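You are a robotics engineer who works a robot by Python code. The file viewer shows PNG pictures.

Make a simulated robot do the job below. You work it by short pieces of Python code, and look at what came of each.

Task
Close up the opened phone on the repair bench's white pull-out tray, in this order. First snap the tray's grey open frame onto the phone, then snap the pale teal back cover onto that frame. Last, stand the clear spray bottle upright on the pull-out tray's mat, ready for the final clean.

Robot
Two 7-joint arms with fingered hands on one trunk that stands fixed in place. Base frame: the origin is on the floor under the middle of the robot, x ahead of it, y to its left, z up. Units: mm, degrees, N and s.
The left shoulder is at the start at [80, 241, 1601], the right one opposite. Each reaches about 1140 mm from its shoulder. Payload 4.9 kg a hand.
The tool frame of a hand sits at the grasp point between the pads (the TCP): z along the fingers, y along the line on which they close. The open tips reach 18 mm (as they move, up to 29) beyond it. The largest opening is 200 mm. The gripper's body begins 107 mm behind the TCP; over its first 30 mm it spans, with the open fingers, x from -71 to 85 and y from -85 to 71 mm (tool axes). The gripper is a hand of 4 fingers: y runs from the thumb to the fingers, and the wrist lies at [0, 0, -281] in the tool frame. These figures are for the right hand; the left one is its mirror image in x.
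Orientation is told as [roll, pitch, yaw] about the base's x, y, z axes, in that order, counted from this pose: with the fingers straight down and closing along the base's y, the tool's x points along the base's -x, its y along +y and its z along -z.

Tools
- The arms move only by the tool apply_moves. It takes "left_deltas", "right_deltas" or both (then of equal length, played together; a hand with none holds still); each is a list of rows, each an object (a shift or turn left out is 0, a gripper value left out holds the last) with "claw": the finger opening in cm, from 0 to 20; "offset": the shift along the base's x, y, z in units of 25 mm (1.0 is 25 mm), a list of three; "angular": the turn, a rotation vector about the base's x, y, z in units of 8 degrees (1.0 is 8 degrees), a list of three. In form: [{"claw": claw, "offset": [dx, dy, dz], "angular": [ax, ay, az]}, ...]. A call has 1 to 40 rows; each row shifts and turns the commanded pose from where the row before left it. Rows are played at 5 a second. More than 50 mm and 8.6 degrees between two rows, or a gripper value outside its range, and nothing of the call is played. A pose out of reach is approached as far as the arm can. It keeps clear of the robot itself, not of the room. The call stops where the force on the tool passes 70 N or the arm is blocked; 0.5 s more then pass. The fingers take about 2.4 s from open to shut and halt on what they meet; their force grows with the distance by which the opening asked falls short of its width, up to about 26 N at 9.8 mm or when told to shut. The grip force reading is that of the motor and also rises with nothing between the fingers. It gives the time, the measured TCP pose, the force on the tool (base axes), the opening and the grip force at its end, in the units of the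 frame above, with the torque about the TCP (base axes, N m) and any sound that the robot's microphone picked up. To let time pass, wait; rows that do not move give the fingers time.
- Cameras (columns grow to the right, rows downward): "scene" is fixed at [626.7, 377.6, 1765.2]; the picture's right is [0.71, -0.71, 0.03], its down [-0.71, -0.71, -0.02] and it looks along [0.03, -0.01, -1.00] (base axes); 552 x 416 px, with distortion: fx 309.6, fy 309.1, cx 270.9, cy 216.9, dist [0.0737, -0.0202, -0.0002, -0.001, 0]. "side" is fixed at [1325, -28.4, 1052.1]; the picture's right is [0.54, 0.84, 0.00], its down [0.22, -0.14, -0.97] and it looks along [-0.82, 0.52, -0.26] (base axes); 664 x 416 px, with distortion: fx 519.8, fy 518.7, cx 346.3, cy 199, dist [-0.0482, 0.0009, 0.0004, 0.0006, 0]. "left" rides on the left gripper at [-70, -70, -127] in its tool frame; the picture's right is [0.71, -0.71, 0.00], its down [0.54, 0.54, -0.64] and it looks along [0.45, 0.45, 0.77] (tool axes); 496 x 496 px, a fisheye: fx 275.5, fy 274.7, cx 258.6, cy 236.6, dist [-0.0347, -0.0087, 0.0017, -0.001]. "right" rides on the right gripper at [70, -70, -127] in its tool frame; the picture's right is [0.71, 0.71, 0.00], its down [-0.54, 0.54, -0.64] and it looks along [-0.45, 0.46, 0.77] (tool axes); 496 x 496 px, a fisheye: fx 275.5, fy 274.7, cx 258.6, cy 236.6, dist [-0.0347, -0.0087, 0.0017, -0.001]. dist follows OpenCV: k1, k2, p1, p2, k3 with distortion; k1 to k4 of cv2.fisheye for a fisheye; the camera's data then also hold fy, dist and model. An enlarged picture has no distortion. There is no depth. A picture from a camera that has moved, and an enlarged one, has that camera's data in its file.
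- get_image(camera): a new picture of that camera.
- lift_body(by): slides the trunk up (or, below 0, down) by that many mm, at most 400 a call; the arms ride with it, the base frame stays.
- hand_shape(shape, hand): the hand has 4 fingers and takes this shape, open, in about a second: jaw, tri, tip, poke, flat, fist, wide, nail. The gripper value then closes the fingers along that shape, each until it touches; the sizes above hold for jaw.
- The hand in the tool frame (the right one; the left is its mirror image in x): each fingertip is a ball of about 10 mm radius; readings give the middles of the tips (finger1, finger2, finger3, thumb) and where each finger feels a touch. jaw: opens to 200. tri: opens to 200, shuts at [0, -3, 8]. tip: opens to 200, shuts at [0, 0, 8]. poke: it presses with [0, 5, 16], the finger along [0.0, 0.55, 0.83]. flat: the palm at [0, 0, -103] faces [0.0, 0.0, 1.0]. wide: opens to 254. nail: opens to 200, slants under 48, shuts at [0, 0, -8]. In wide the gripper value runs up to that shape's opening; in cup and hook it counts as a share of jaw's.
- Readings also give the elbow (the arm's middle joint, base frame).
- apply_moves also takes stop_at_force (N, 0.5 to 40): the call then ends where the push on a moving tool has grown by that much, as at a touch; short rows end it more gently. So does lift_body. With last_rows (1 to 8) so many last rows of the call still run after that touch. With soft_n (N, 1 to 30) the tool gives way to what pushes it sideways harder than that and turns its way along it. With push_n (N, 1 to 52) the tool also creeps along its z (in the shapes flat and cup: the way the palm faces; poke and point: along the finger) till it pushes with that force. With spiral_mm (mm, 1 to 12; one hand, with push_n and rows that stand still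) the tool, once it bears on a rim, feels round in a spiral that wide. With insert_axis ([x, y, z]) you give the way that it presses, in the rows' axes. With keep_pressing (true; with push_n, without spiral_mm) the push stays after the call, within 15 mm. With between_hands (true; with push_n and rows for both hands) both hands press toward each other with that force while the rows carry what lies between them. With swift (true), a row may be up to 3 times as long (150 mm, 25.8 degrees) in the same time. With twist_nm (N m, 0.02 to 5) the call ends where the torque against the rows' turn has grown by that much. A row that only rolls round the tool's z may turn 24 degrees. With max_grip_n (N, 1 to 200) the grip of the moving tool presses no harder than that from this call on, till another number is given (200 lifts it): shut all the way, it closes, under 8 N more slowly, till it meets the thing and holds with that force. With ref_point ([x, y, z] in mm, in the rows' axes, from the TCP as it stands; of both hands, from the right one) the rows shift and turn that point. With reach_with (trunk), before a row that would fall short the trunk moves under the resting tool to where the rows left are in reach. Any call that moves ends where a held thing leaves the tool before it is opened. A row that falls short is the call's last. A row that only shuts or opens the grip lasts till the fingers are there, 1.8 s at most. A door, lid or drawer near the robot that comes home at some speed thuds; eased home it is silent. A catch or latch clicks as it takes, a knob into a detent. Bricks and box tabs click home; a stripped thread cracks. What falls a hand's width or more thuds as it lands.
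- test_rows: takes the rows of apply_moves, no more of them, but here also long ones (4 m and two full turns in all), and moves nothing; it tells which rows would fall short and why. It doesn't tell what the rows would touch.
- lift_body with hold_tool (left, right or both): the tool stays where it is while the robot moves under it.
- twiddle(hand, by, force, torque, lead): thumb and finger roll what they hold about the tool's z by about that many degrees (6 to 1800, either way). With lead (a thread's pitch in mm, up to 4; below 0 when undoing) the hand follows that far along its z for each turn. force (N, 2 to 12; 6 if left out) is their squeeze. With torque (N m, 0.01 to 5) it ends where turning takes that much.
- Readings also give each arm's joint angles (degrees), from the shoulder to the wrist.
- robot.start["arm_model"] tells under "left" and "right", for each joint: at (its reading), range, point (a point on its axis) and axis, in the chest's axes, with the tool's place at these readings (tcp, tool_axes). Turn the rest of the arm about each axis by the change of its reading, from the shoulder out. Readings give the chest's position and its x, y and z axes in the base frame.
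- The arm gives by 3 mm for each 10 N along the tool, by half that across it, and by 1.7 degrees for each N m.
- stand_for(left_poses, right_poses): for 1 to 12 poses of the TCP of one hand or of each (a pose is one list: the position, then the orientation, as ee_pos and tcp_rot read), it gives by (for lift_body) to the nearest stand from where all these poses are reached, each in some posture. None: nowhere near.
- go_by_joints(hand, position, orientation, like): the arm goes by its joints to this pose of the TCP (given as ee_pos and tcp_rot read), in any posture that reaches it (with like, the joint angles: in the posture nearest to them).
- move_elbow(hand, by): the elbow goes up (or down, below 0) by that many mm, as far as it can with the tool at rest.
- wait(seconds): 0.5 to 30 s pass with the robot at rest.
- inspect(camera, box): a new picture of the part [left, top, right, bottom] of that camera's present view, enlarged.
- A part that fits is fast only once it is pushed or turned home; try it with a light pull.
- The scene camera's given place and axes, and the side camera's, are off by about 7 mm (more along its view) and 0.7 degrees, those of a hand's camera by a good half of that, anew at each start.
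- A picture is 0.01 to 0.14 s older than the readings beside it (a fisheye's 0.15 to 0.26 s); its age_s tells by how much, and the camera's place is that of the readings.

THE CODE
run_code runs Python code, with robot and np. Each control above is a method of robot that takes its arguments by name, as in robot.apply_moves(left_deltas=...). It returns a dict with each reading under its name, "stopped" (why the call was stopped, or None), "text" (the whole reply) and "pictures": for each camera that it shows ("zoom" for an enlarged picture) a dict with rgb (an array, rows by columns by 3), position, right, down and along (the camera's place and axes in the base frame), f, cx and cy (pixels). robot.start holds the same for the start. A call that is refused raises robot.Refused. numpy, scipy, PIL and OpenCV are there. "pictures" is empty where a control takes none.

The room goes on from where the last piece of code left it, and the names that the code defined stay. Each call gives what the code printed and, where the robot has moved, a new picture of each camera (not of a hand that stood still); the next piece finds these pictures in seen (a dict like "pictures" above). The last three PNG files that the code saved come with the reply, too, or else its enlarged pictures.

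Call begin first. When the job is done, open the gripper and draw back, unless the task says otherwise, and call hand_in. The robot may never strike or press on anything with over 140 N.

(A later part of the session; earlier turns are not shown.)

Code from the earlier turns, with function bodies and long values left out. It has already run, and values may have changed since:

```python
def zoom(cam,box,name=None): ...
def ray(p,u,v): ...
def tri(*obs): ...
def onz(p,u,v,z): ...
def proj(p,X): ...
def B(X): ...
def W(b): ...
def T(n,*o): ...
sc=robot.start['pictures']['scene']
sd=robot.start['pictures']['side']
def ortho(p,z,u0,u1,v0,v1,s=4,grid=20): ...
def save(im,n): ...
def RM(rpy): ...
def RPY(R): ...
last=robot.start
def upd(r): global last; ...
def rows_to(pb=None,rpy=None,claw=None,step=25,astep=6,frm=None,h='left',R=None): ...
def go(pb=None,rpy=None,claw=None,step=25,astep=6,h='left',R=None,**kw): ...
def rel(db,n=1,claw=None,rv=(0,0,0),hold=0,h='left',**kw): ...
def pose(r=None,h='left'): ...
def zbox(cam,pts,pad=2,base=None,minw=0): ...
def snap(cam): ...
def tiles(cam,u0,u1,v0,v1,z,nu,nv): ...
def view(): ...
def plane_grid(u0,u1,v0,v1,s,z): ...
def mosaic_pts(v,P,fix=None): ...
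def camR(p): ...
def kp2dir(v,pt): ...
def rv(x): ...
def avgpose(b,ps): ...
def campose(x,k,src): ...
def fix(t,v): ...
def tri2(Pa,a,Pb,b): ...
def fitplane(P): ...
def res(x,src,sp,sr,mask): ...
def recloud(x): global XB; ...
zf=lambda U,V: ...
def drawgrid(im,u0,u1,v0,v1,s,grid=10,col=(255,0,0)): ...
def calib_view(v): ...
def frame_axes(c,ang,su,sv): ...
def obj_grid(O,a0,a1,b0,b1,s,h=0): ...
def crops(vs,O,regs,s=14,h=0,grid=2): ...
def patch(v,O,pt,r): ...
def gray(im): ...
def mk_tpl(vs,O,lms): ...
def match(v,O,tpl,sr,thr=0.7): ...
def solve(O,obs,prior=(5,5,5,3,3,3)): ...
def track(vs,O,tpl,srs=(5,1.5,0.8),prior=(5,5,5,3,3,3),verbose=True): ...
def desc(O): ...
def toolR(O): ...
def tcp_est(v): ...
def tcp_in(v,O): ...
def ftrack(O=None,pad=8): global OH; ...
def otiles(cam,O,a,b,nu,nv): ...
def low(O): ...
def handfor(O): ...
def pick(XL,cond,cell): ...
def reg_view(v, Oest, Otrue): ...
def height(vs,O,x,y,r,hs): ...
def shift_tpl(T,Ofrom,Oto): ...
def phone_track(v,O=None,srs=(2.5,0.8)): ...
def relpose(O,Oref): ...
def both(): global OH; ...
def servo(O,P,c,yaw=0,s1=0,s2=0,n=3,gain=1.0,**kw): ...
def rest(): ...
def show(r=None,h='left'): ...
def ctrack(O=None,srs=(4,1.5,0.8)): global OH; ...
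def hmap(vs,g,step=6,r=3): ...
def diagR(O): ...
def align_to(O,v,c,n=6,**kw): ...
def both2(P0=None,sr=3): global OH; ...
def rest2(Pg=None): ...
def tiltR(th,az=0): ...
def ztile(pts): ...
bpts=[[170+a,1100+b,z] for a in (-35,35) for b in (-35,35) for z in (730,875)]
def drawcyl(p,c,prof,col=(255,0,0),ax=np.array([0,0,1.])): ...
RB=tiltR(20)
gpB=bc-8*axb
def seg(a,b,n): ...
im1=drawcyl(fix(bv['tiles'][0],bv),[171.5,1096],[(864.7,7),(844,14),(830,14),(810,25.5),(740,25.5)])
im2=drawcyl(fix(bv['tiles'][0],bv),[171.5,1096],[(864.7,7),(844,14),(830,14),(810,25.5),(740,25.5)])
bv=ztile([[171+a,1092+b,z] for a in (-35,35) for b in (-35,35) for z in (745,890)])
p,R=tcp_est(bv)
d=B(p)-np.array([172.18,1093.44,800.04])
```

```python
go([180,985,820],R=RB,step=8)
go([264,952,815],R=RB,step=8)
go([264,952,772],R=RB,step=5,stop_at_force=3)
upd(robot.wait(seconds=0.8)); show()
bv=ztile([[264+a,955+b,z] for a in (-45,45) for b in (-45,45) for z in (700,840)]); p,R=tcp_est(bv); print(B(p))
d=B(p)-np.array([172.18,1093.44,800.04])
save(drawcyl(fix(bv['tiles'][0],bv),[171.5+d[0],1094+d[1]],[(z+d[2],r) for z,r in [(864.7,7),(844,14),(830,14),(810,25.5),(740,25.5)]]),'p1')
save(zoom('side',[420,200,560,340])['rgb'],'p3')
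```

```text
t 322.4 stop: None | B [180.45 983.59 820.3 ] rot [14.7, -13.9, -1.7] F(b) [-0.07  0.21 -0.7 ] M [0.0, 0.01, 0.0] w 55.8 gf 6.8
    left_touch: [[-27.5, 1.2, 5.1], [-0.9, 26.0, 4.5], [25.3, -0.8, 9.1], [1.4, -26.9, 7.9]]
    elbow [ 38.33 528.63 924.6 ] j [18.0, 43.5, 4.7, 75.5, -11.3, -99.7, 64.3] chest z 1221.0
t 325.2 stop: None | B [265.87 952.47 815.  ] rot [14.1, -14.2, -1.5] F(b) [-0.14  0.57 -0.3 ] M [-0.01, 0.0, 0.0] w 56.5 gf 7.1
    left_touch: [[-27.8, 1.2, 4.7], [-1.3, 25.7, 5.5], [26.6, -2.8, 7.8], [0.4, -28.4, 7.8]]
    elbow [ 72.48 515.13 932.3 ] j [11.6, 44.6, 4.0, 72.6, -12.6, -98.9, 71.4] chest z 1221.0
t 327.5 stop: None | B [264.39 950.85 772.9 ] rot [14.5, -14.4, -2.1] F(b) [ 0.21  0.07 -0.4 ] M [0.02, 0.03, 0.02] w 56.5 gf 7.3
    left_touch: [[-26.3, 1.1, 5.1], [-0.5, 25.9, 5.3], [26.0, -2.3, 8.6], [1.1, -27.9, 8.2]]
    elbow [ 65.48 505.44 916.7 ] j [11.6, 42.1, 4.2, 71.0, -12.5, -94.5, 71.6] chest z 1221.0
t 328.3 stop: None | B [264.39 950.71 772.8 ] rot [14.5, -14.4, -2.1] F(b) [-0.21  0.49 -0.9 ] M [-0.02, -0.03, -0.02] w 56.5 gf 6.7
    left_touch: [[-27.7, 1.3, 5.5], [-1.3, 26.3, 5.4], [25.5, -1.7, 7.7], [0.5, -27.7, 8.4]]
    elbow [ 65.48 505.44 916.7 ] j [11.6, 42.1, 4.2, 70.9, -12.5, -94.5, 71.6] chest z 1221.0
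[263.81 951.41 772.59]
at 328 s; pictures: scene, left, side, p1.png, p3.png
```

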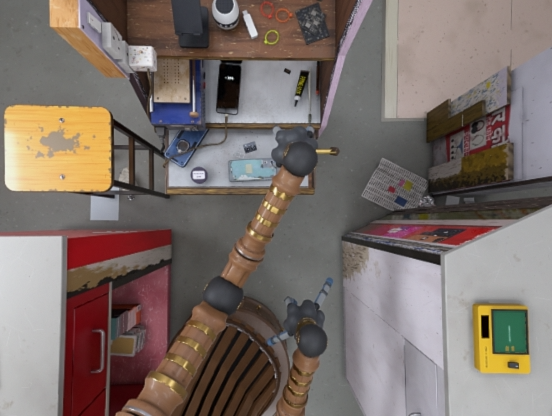

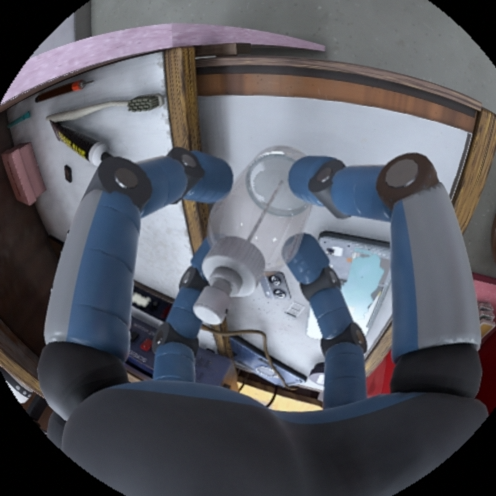

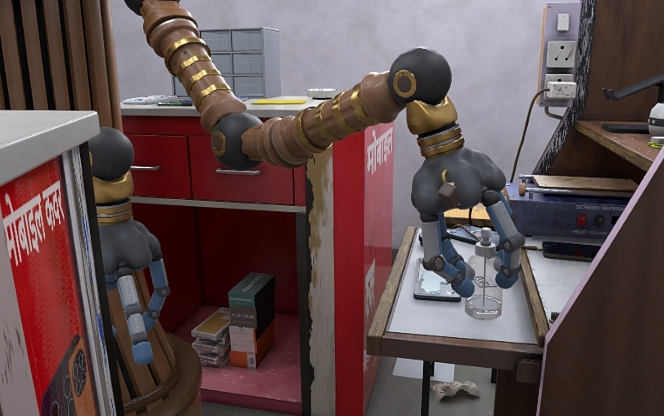

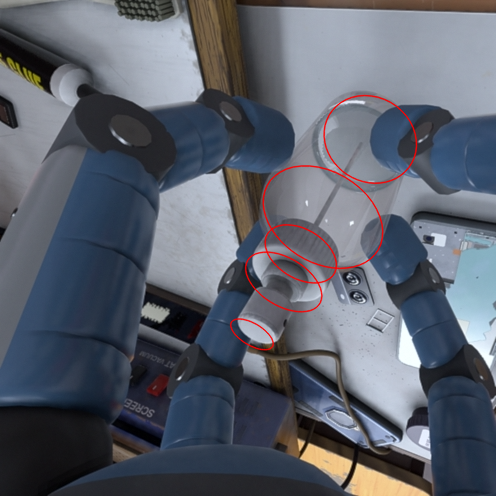

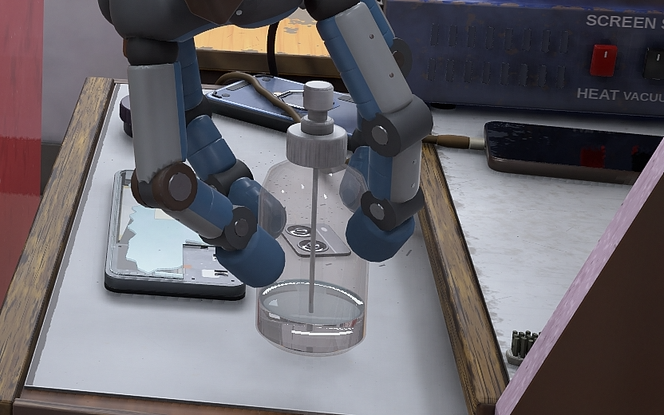

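```python
rel([0,0,-4],n=3,rv=[-1.5,0,0],stop_at_force=2)
r=rel([0,0,-16],n=20,stop_at_force=2.5)
r=upd(robot.wait(seconds=0.8)); show(); print(r['left_mean force'])
save(zoom('side',[430,210,550,340])['rgb'],'p3')
```

```text
t 329.2 stop: None | B [263.26 951.41 770.2 ] rot [13.3, -13.3, -2.0] F(b) [ 0.14 -0.28 -0.4 ] M [0.0, 0.0, -0.01] w 56.5 gf 6.6
    left_touch: [[-26.5, 1.4, 4.9], [-1.0, 25.8, 5.2], [25.8, -1.9, 8.1], [1.6, -27.6, 8.2]]
    elbow [ 69.01 510.81 921.9 ] j [11.7, 42.9, 4.5, 69.3, -12.0, -95.0, 71.3] chest z 1221.0
t 331.4 stop: stopped in row 8 (left hand): the force on the tool changed by as much as was asked; the commanded pose now lies on the row's line, as far along as the tool got | B [263.54 953.39 763.3 ] rot [13.3, -13.3, -2.0] F(b) [-0.21  0.35 -0.7 ] M [0.03, 0.0, 0.04] w 56.6 gf 6.9
    left_touch: [[-27.0, 1.5, 5.2], [-1.5, 26.1, 5.0], [26.5, -2.0, 8.1], [1.3, -28.3, 7.5]]
    elbow [ 69.01 510.81 921.9 ] j [11.7, 42.9, 4.6, 68.7, -12.0, -94.4, 71.4] chest z 1221.0
t 332.2 stop: None | B [264.32 953.32 764.6 ] rot [13.4, -13.4, -2.0] F(b) [-0.14  0.28  0.6 ] M [0.03, -0.01, -0.03] w 57.3 gf 6.8
    left_touch: [[-26.5, 0.9, 4.3], [-1.0, 25.7, 4.7], [25.5, -2.7, 8.3], [1.1, -28.6, 8.4]]
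    elbow [ 66.96 510.18 919.  ] j [11.7, 42.8, 4.6, 68.8, -12.0, -94.4, 71.5] chest z 1221.0
[0.57, 0.45, 0.58]
at 332 s; pictures: scene, left, side, p3.png
```

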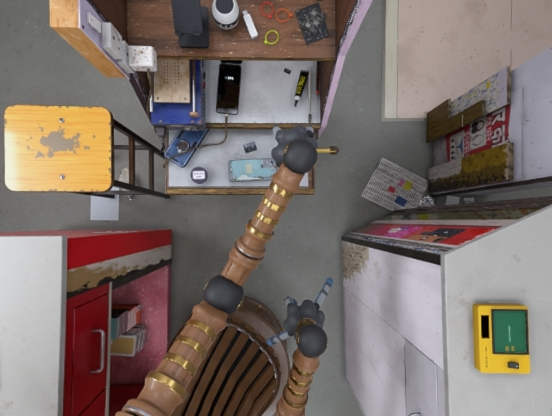

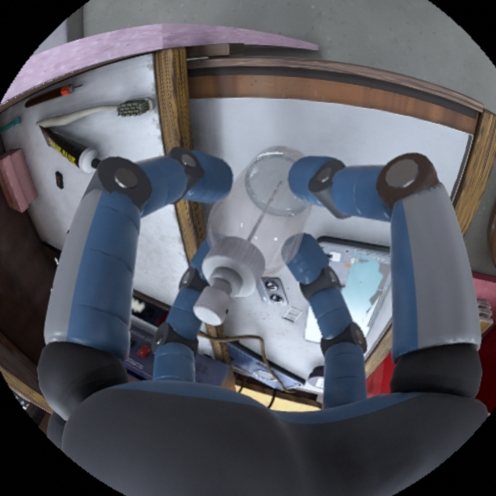

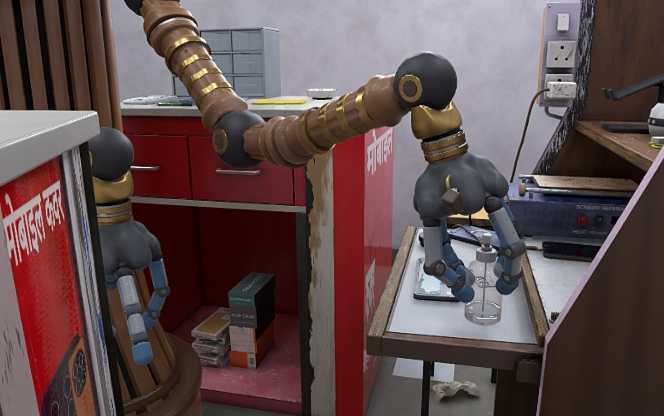

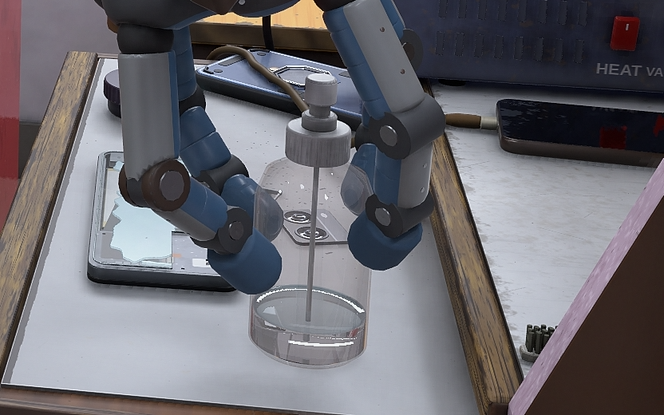

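```python
rel([0,0,-0.6],n=2,hold=3); print(last.get('left_mean force'))
r=upd(robot.apply_moves(left_deltas=[{'claw':c/10} for c in (52,56,60,64,68,74,82,92,104)]+[{}]*4)); show()
upd(robot.wait(seconds=1)); show()
save(zoom('side',[430,210,550,340])['rgb'],'p3')
```

```text
t 333.4 stop: None | B [264.32 953.32 764.6 ] rot [13.4, -13.4, -2.0] F(b) [-0.49  1.06  1.7 ] M [0.01, 0.02, 0.02] w 56.9 gf 6.8
    left_touch: [[-26.9, 0.5, 5.3], [-1.4, 25.8, 5.1], [25.7, -0.7, 7.6], [1.2, -28.8, 7.9]]
    elbow [ 66.89 509.68 922.8 ] j [11.7, 42.8, 4.6, 68.8, -12.0, -94.4, 71.5] chest z 1221.0
[0.36, 0.3, 1.04]
t 337.6 stop: None | B [264.32 953.32 764.2 ] rot [13.4, -13.4, -2.0] F(b) [ 0.21  0.78 -0.7 ] M [0.02, 0.01, -0.01] w 104.1 gf 0.0
    elbow [ 64.77 507.42 920.9 ] j [11.7, 42.8, 4.6, 68.8, -12.0, -94.4, 71.5] chest z 1221.0
t 338.6 stop: None | B [264.32 953.32 764.2 ] rot [13.4, -13.4, -2.0] F(b) [0.14 0.   0.4 ] M [0.0, 0.03, 0.0] w 104.1 gf 0.1
    elbow [ 64.77 507.42 920.9 ] j [11.7, 42.8, 4.6, 68.8, -12.0, -94.4, 71.5] chest z 1221.0
at 339 s; pictures: scene, left, side, p3.png
```

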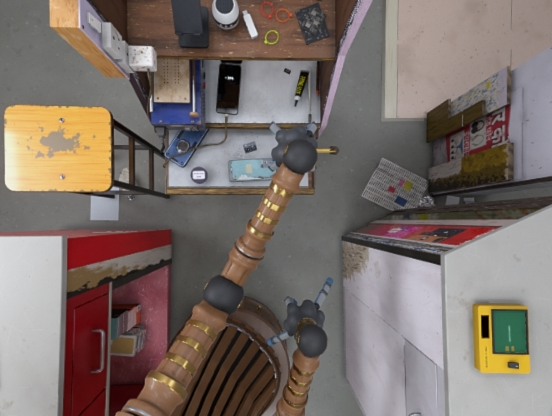

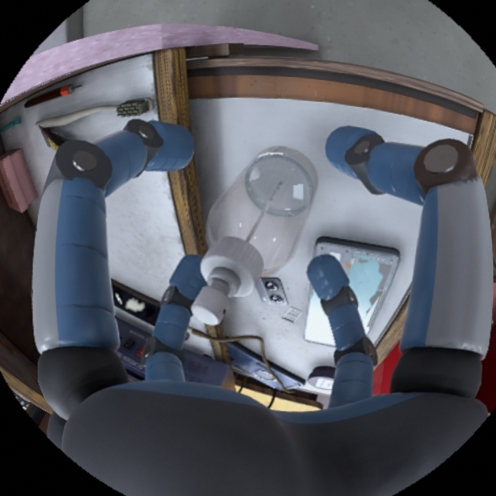

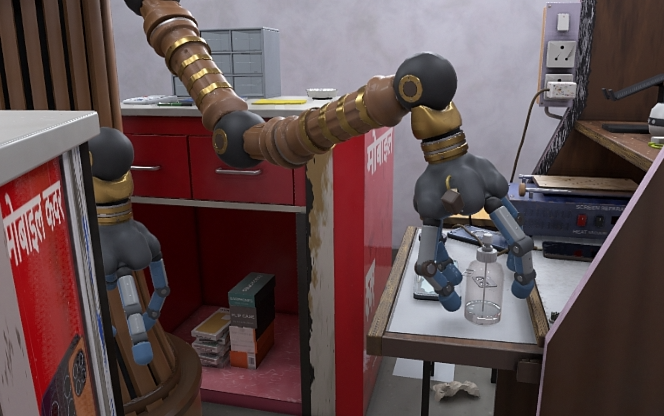

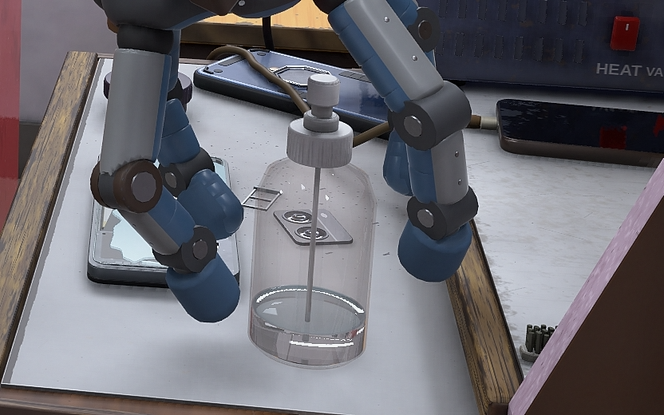

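```python
rel([0,0,30],n=5)
r=upd(robot.lift_body(by=250)); show()
go([230,800,1000],R=tiltR(15),claw=200,step=20,astep=3)
go([200,700,980],R=tiltR(15),step=20,astep=3)
upd(robot.wait(seconds=2)); show()
a=zoom('scene',[140,0,340,210]); a2=zoom('scene',[160,120,320,200]); save(a2['rgb'],'p1')
save(zoom('side',[380,195,600,350])['rgb'],'p3')
now=snap('scene'); d=np.abs(now['rgb'].astype(int)-sc['rgb'].astype(int)).sum(2)
now2=snap('side'); d2=np.abs(now2['rgb'].astype(int)-sd['rgb'].astype(int)).sum(2)
save(np.hstack([np.clip(d*2,0,255),np.clip(d2*2,0,255)]).astype(np.uint8),'p2')
```

```text
t 340.0 stop: None | B [263.96 951.13 792.9 ] rot [13.4, -13.4, -2.0] F(b) [-0.35  0.21  0.3 ] M [0.01, 0.0, -0.03] w 104.3 gf 0.1
    elbow [ 72.48 512.58 929.8 ] j [11.6, 44.0, 4.7, 70.9, -12.2, -97.6, 70.8] chest z 1221.0
t 343.5 stop: None | B [ 263.33  950.49 1043.3 ] rot [13.3, -13.3, -2.0] F(b) [ 0.14 -0.14 -0.8 ] M [0.01, -0.03, 0.03] w 104.3 gf 0.0
    elbow [  71.63  512.58 1177.6 ] j [11.8, 43.9, 4.3, 71.0, -12.0, -97.6, 70.9] chest z 1469.9
t 345.9 stop: None | B [ 230.59  801.36 1000.3 ] rot [10.8, -10.6, -0.6] F(b) [-0.14  0.57  0.  ] M [0.01, 0.04, -0.02] w 199.3 gf 0.0
    elbow [  28.85  411.54 1087.6 ] j [6.6, 26.2, 5.1, 96.5, -11.3, -109.3, 74.0] chest z 1470.8
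t 347.5 stop: None | B [200.61 700.67 980.1 ] rot [10.6, -10.6, -1.1] F(b) [-0.28  0.    0.4 ] M [-0.01, 0.0, 0.0] w 199.3 gf 0.0
    elbow [ -17.89  338.77 1046.1 ] j [3.0, 13.6, 4.4, 112.1, -11.0, -113.1, 77.0] chest z 1470.1
t 349.5 stop: None | B [200.54 700.74 980.1 ] rot [10.6, -10.5, -1.1] F(b) [-0.64  0.07  0.3 ] M [-0.01, 0.02, 0.01] w 199.3 gf 0.0
    elbow [ -17.89  338.77 1046.1 ] j [3.0, 13.7, 4.5, 112.1, -11.0, -113.2, 77.0] chest z 1470.1
at 349 s; pictures: scene, right, left, side, p1.png, p3.png, p2.png
```

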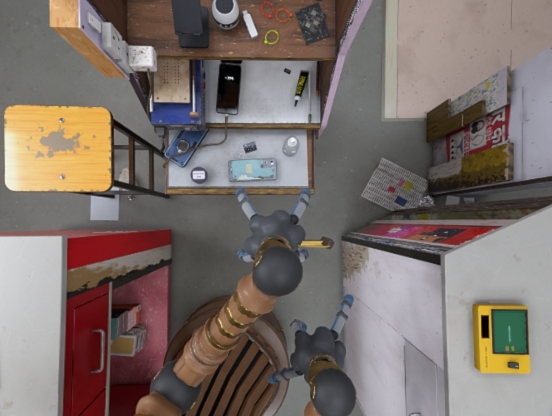

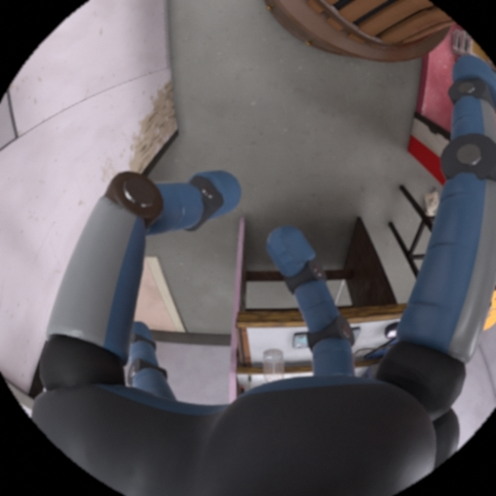

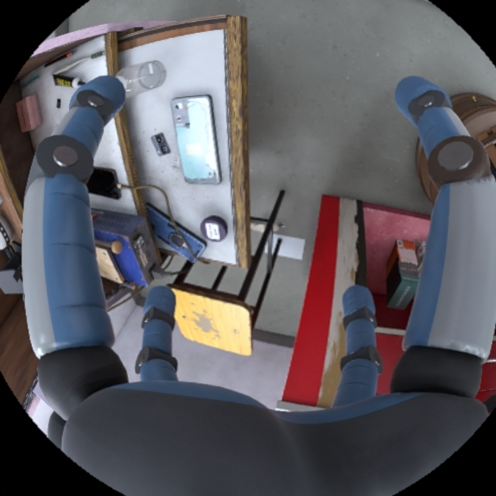

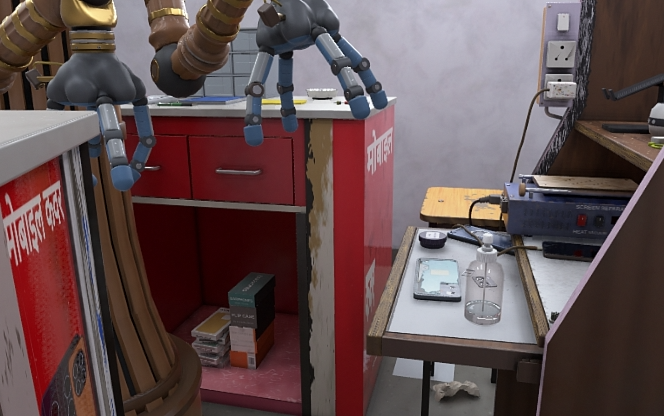

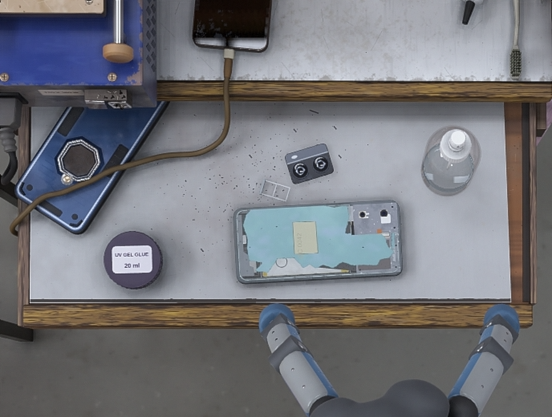

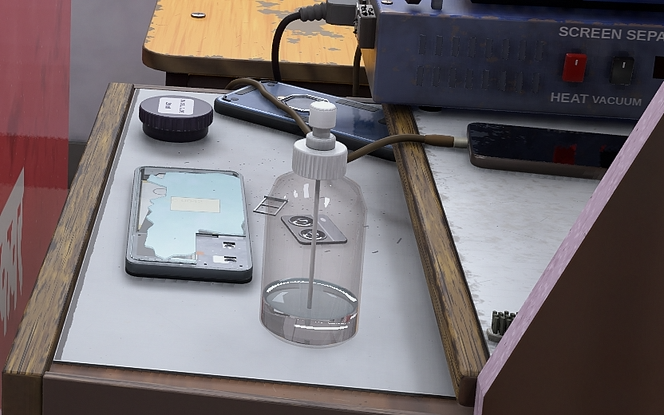

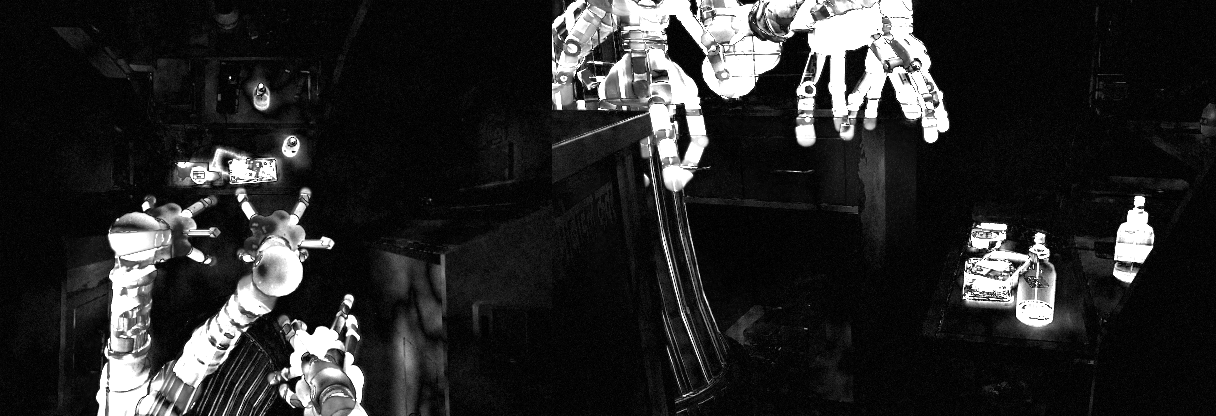

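```python
r=upd(robot.hand_shape(shape='jaw',hand='right'))
r=upd(robot.apply_moves(right_deltas=[{'claw':20}]+[{}]*3)); print(r['right_gripper_width'],r['left_gripper_width'],r['stopped'])
save(zoom('side',[380,195,600,350])['rgb'],'p3')
```

```text
199.9 199.3 None
at 351 s; pictures: scene, right, side, p3.png
```

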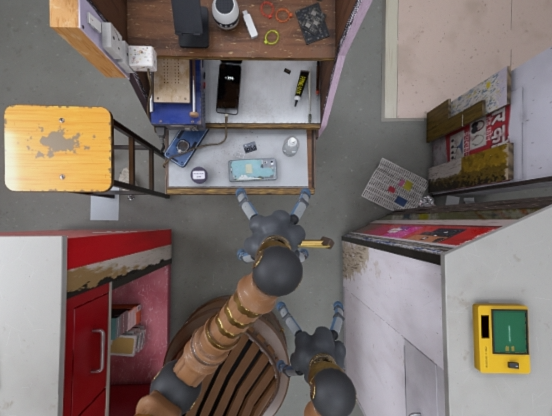

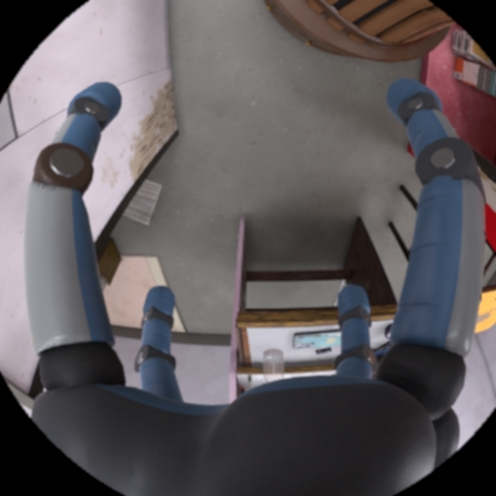

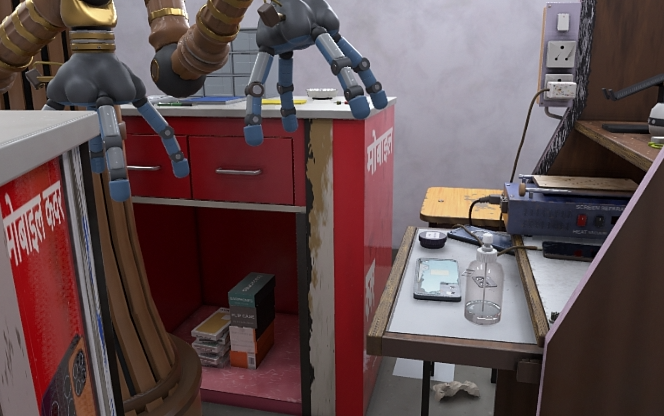

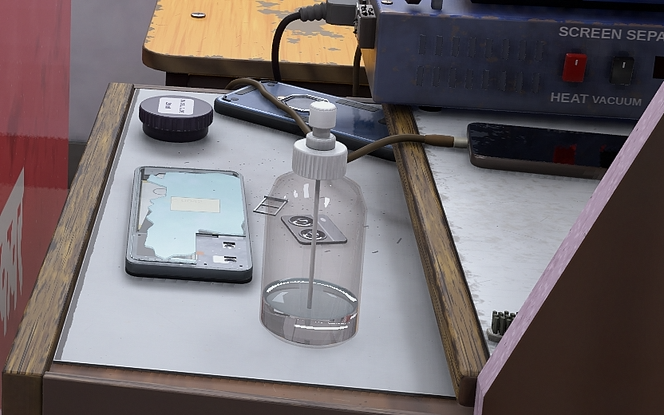

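Request:
hand_in()

```text
Handed in.
```

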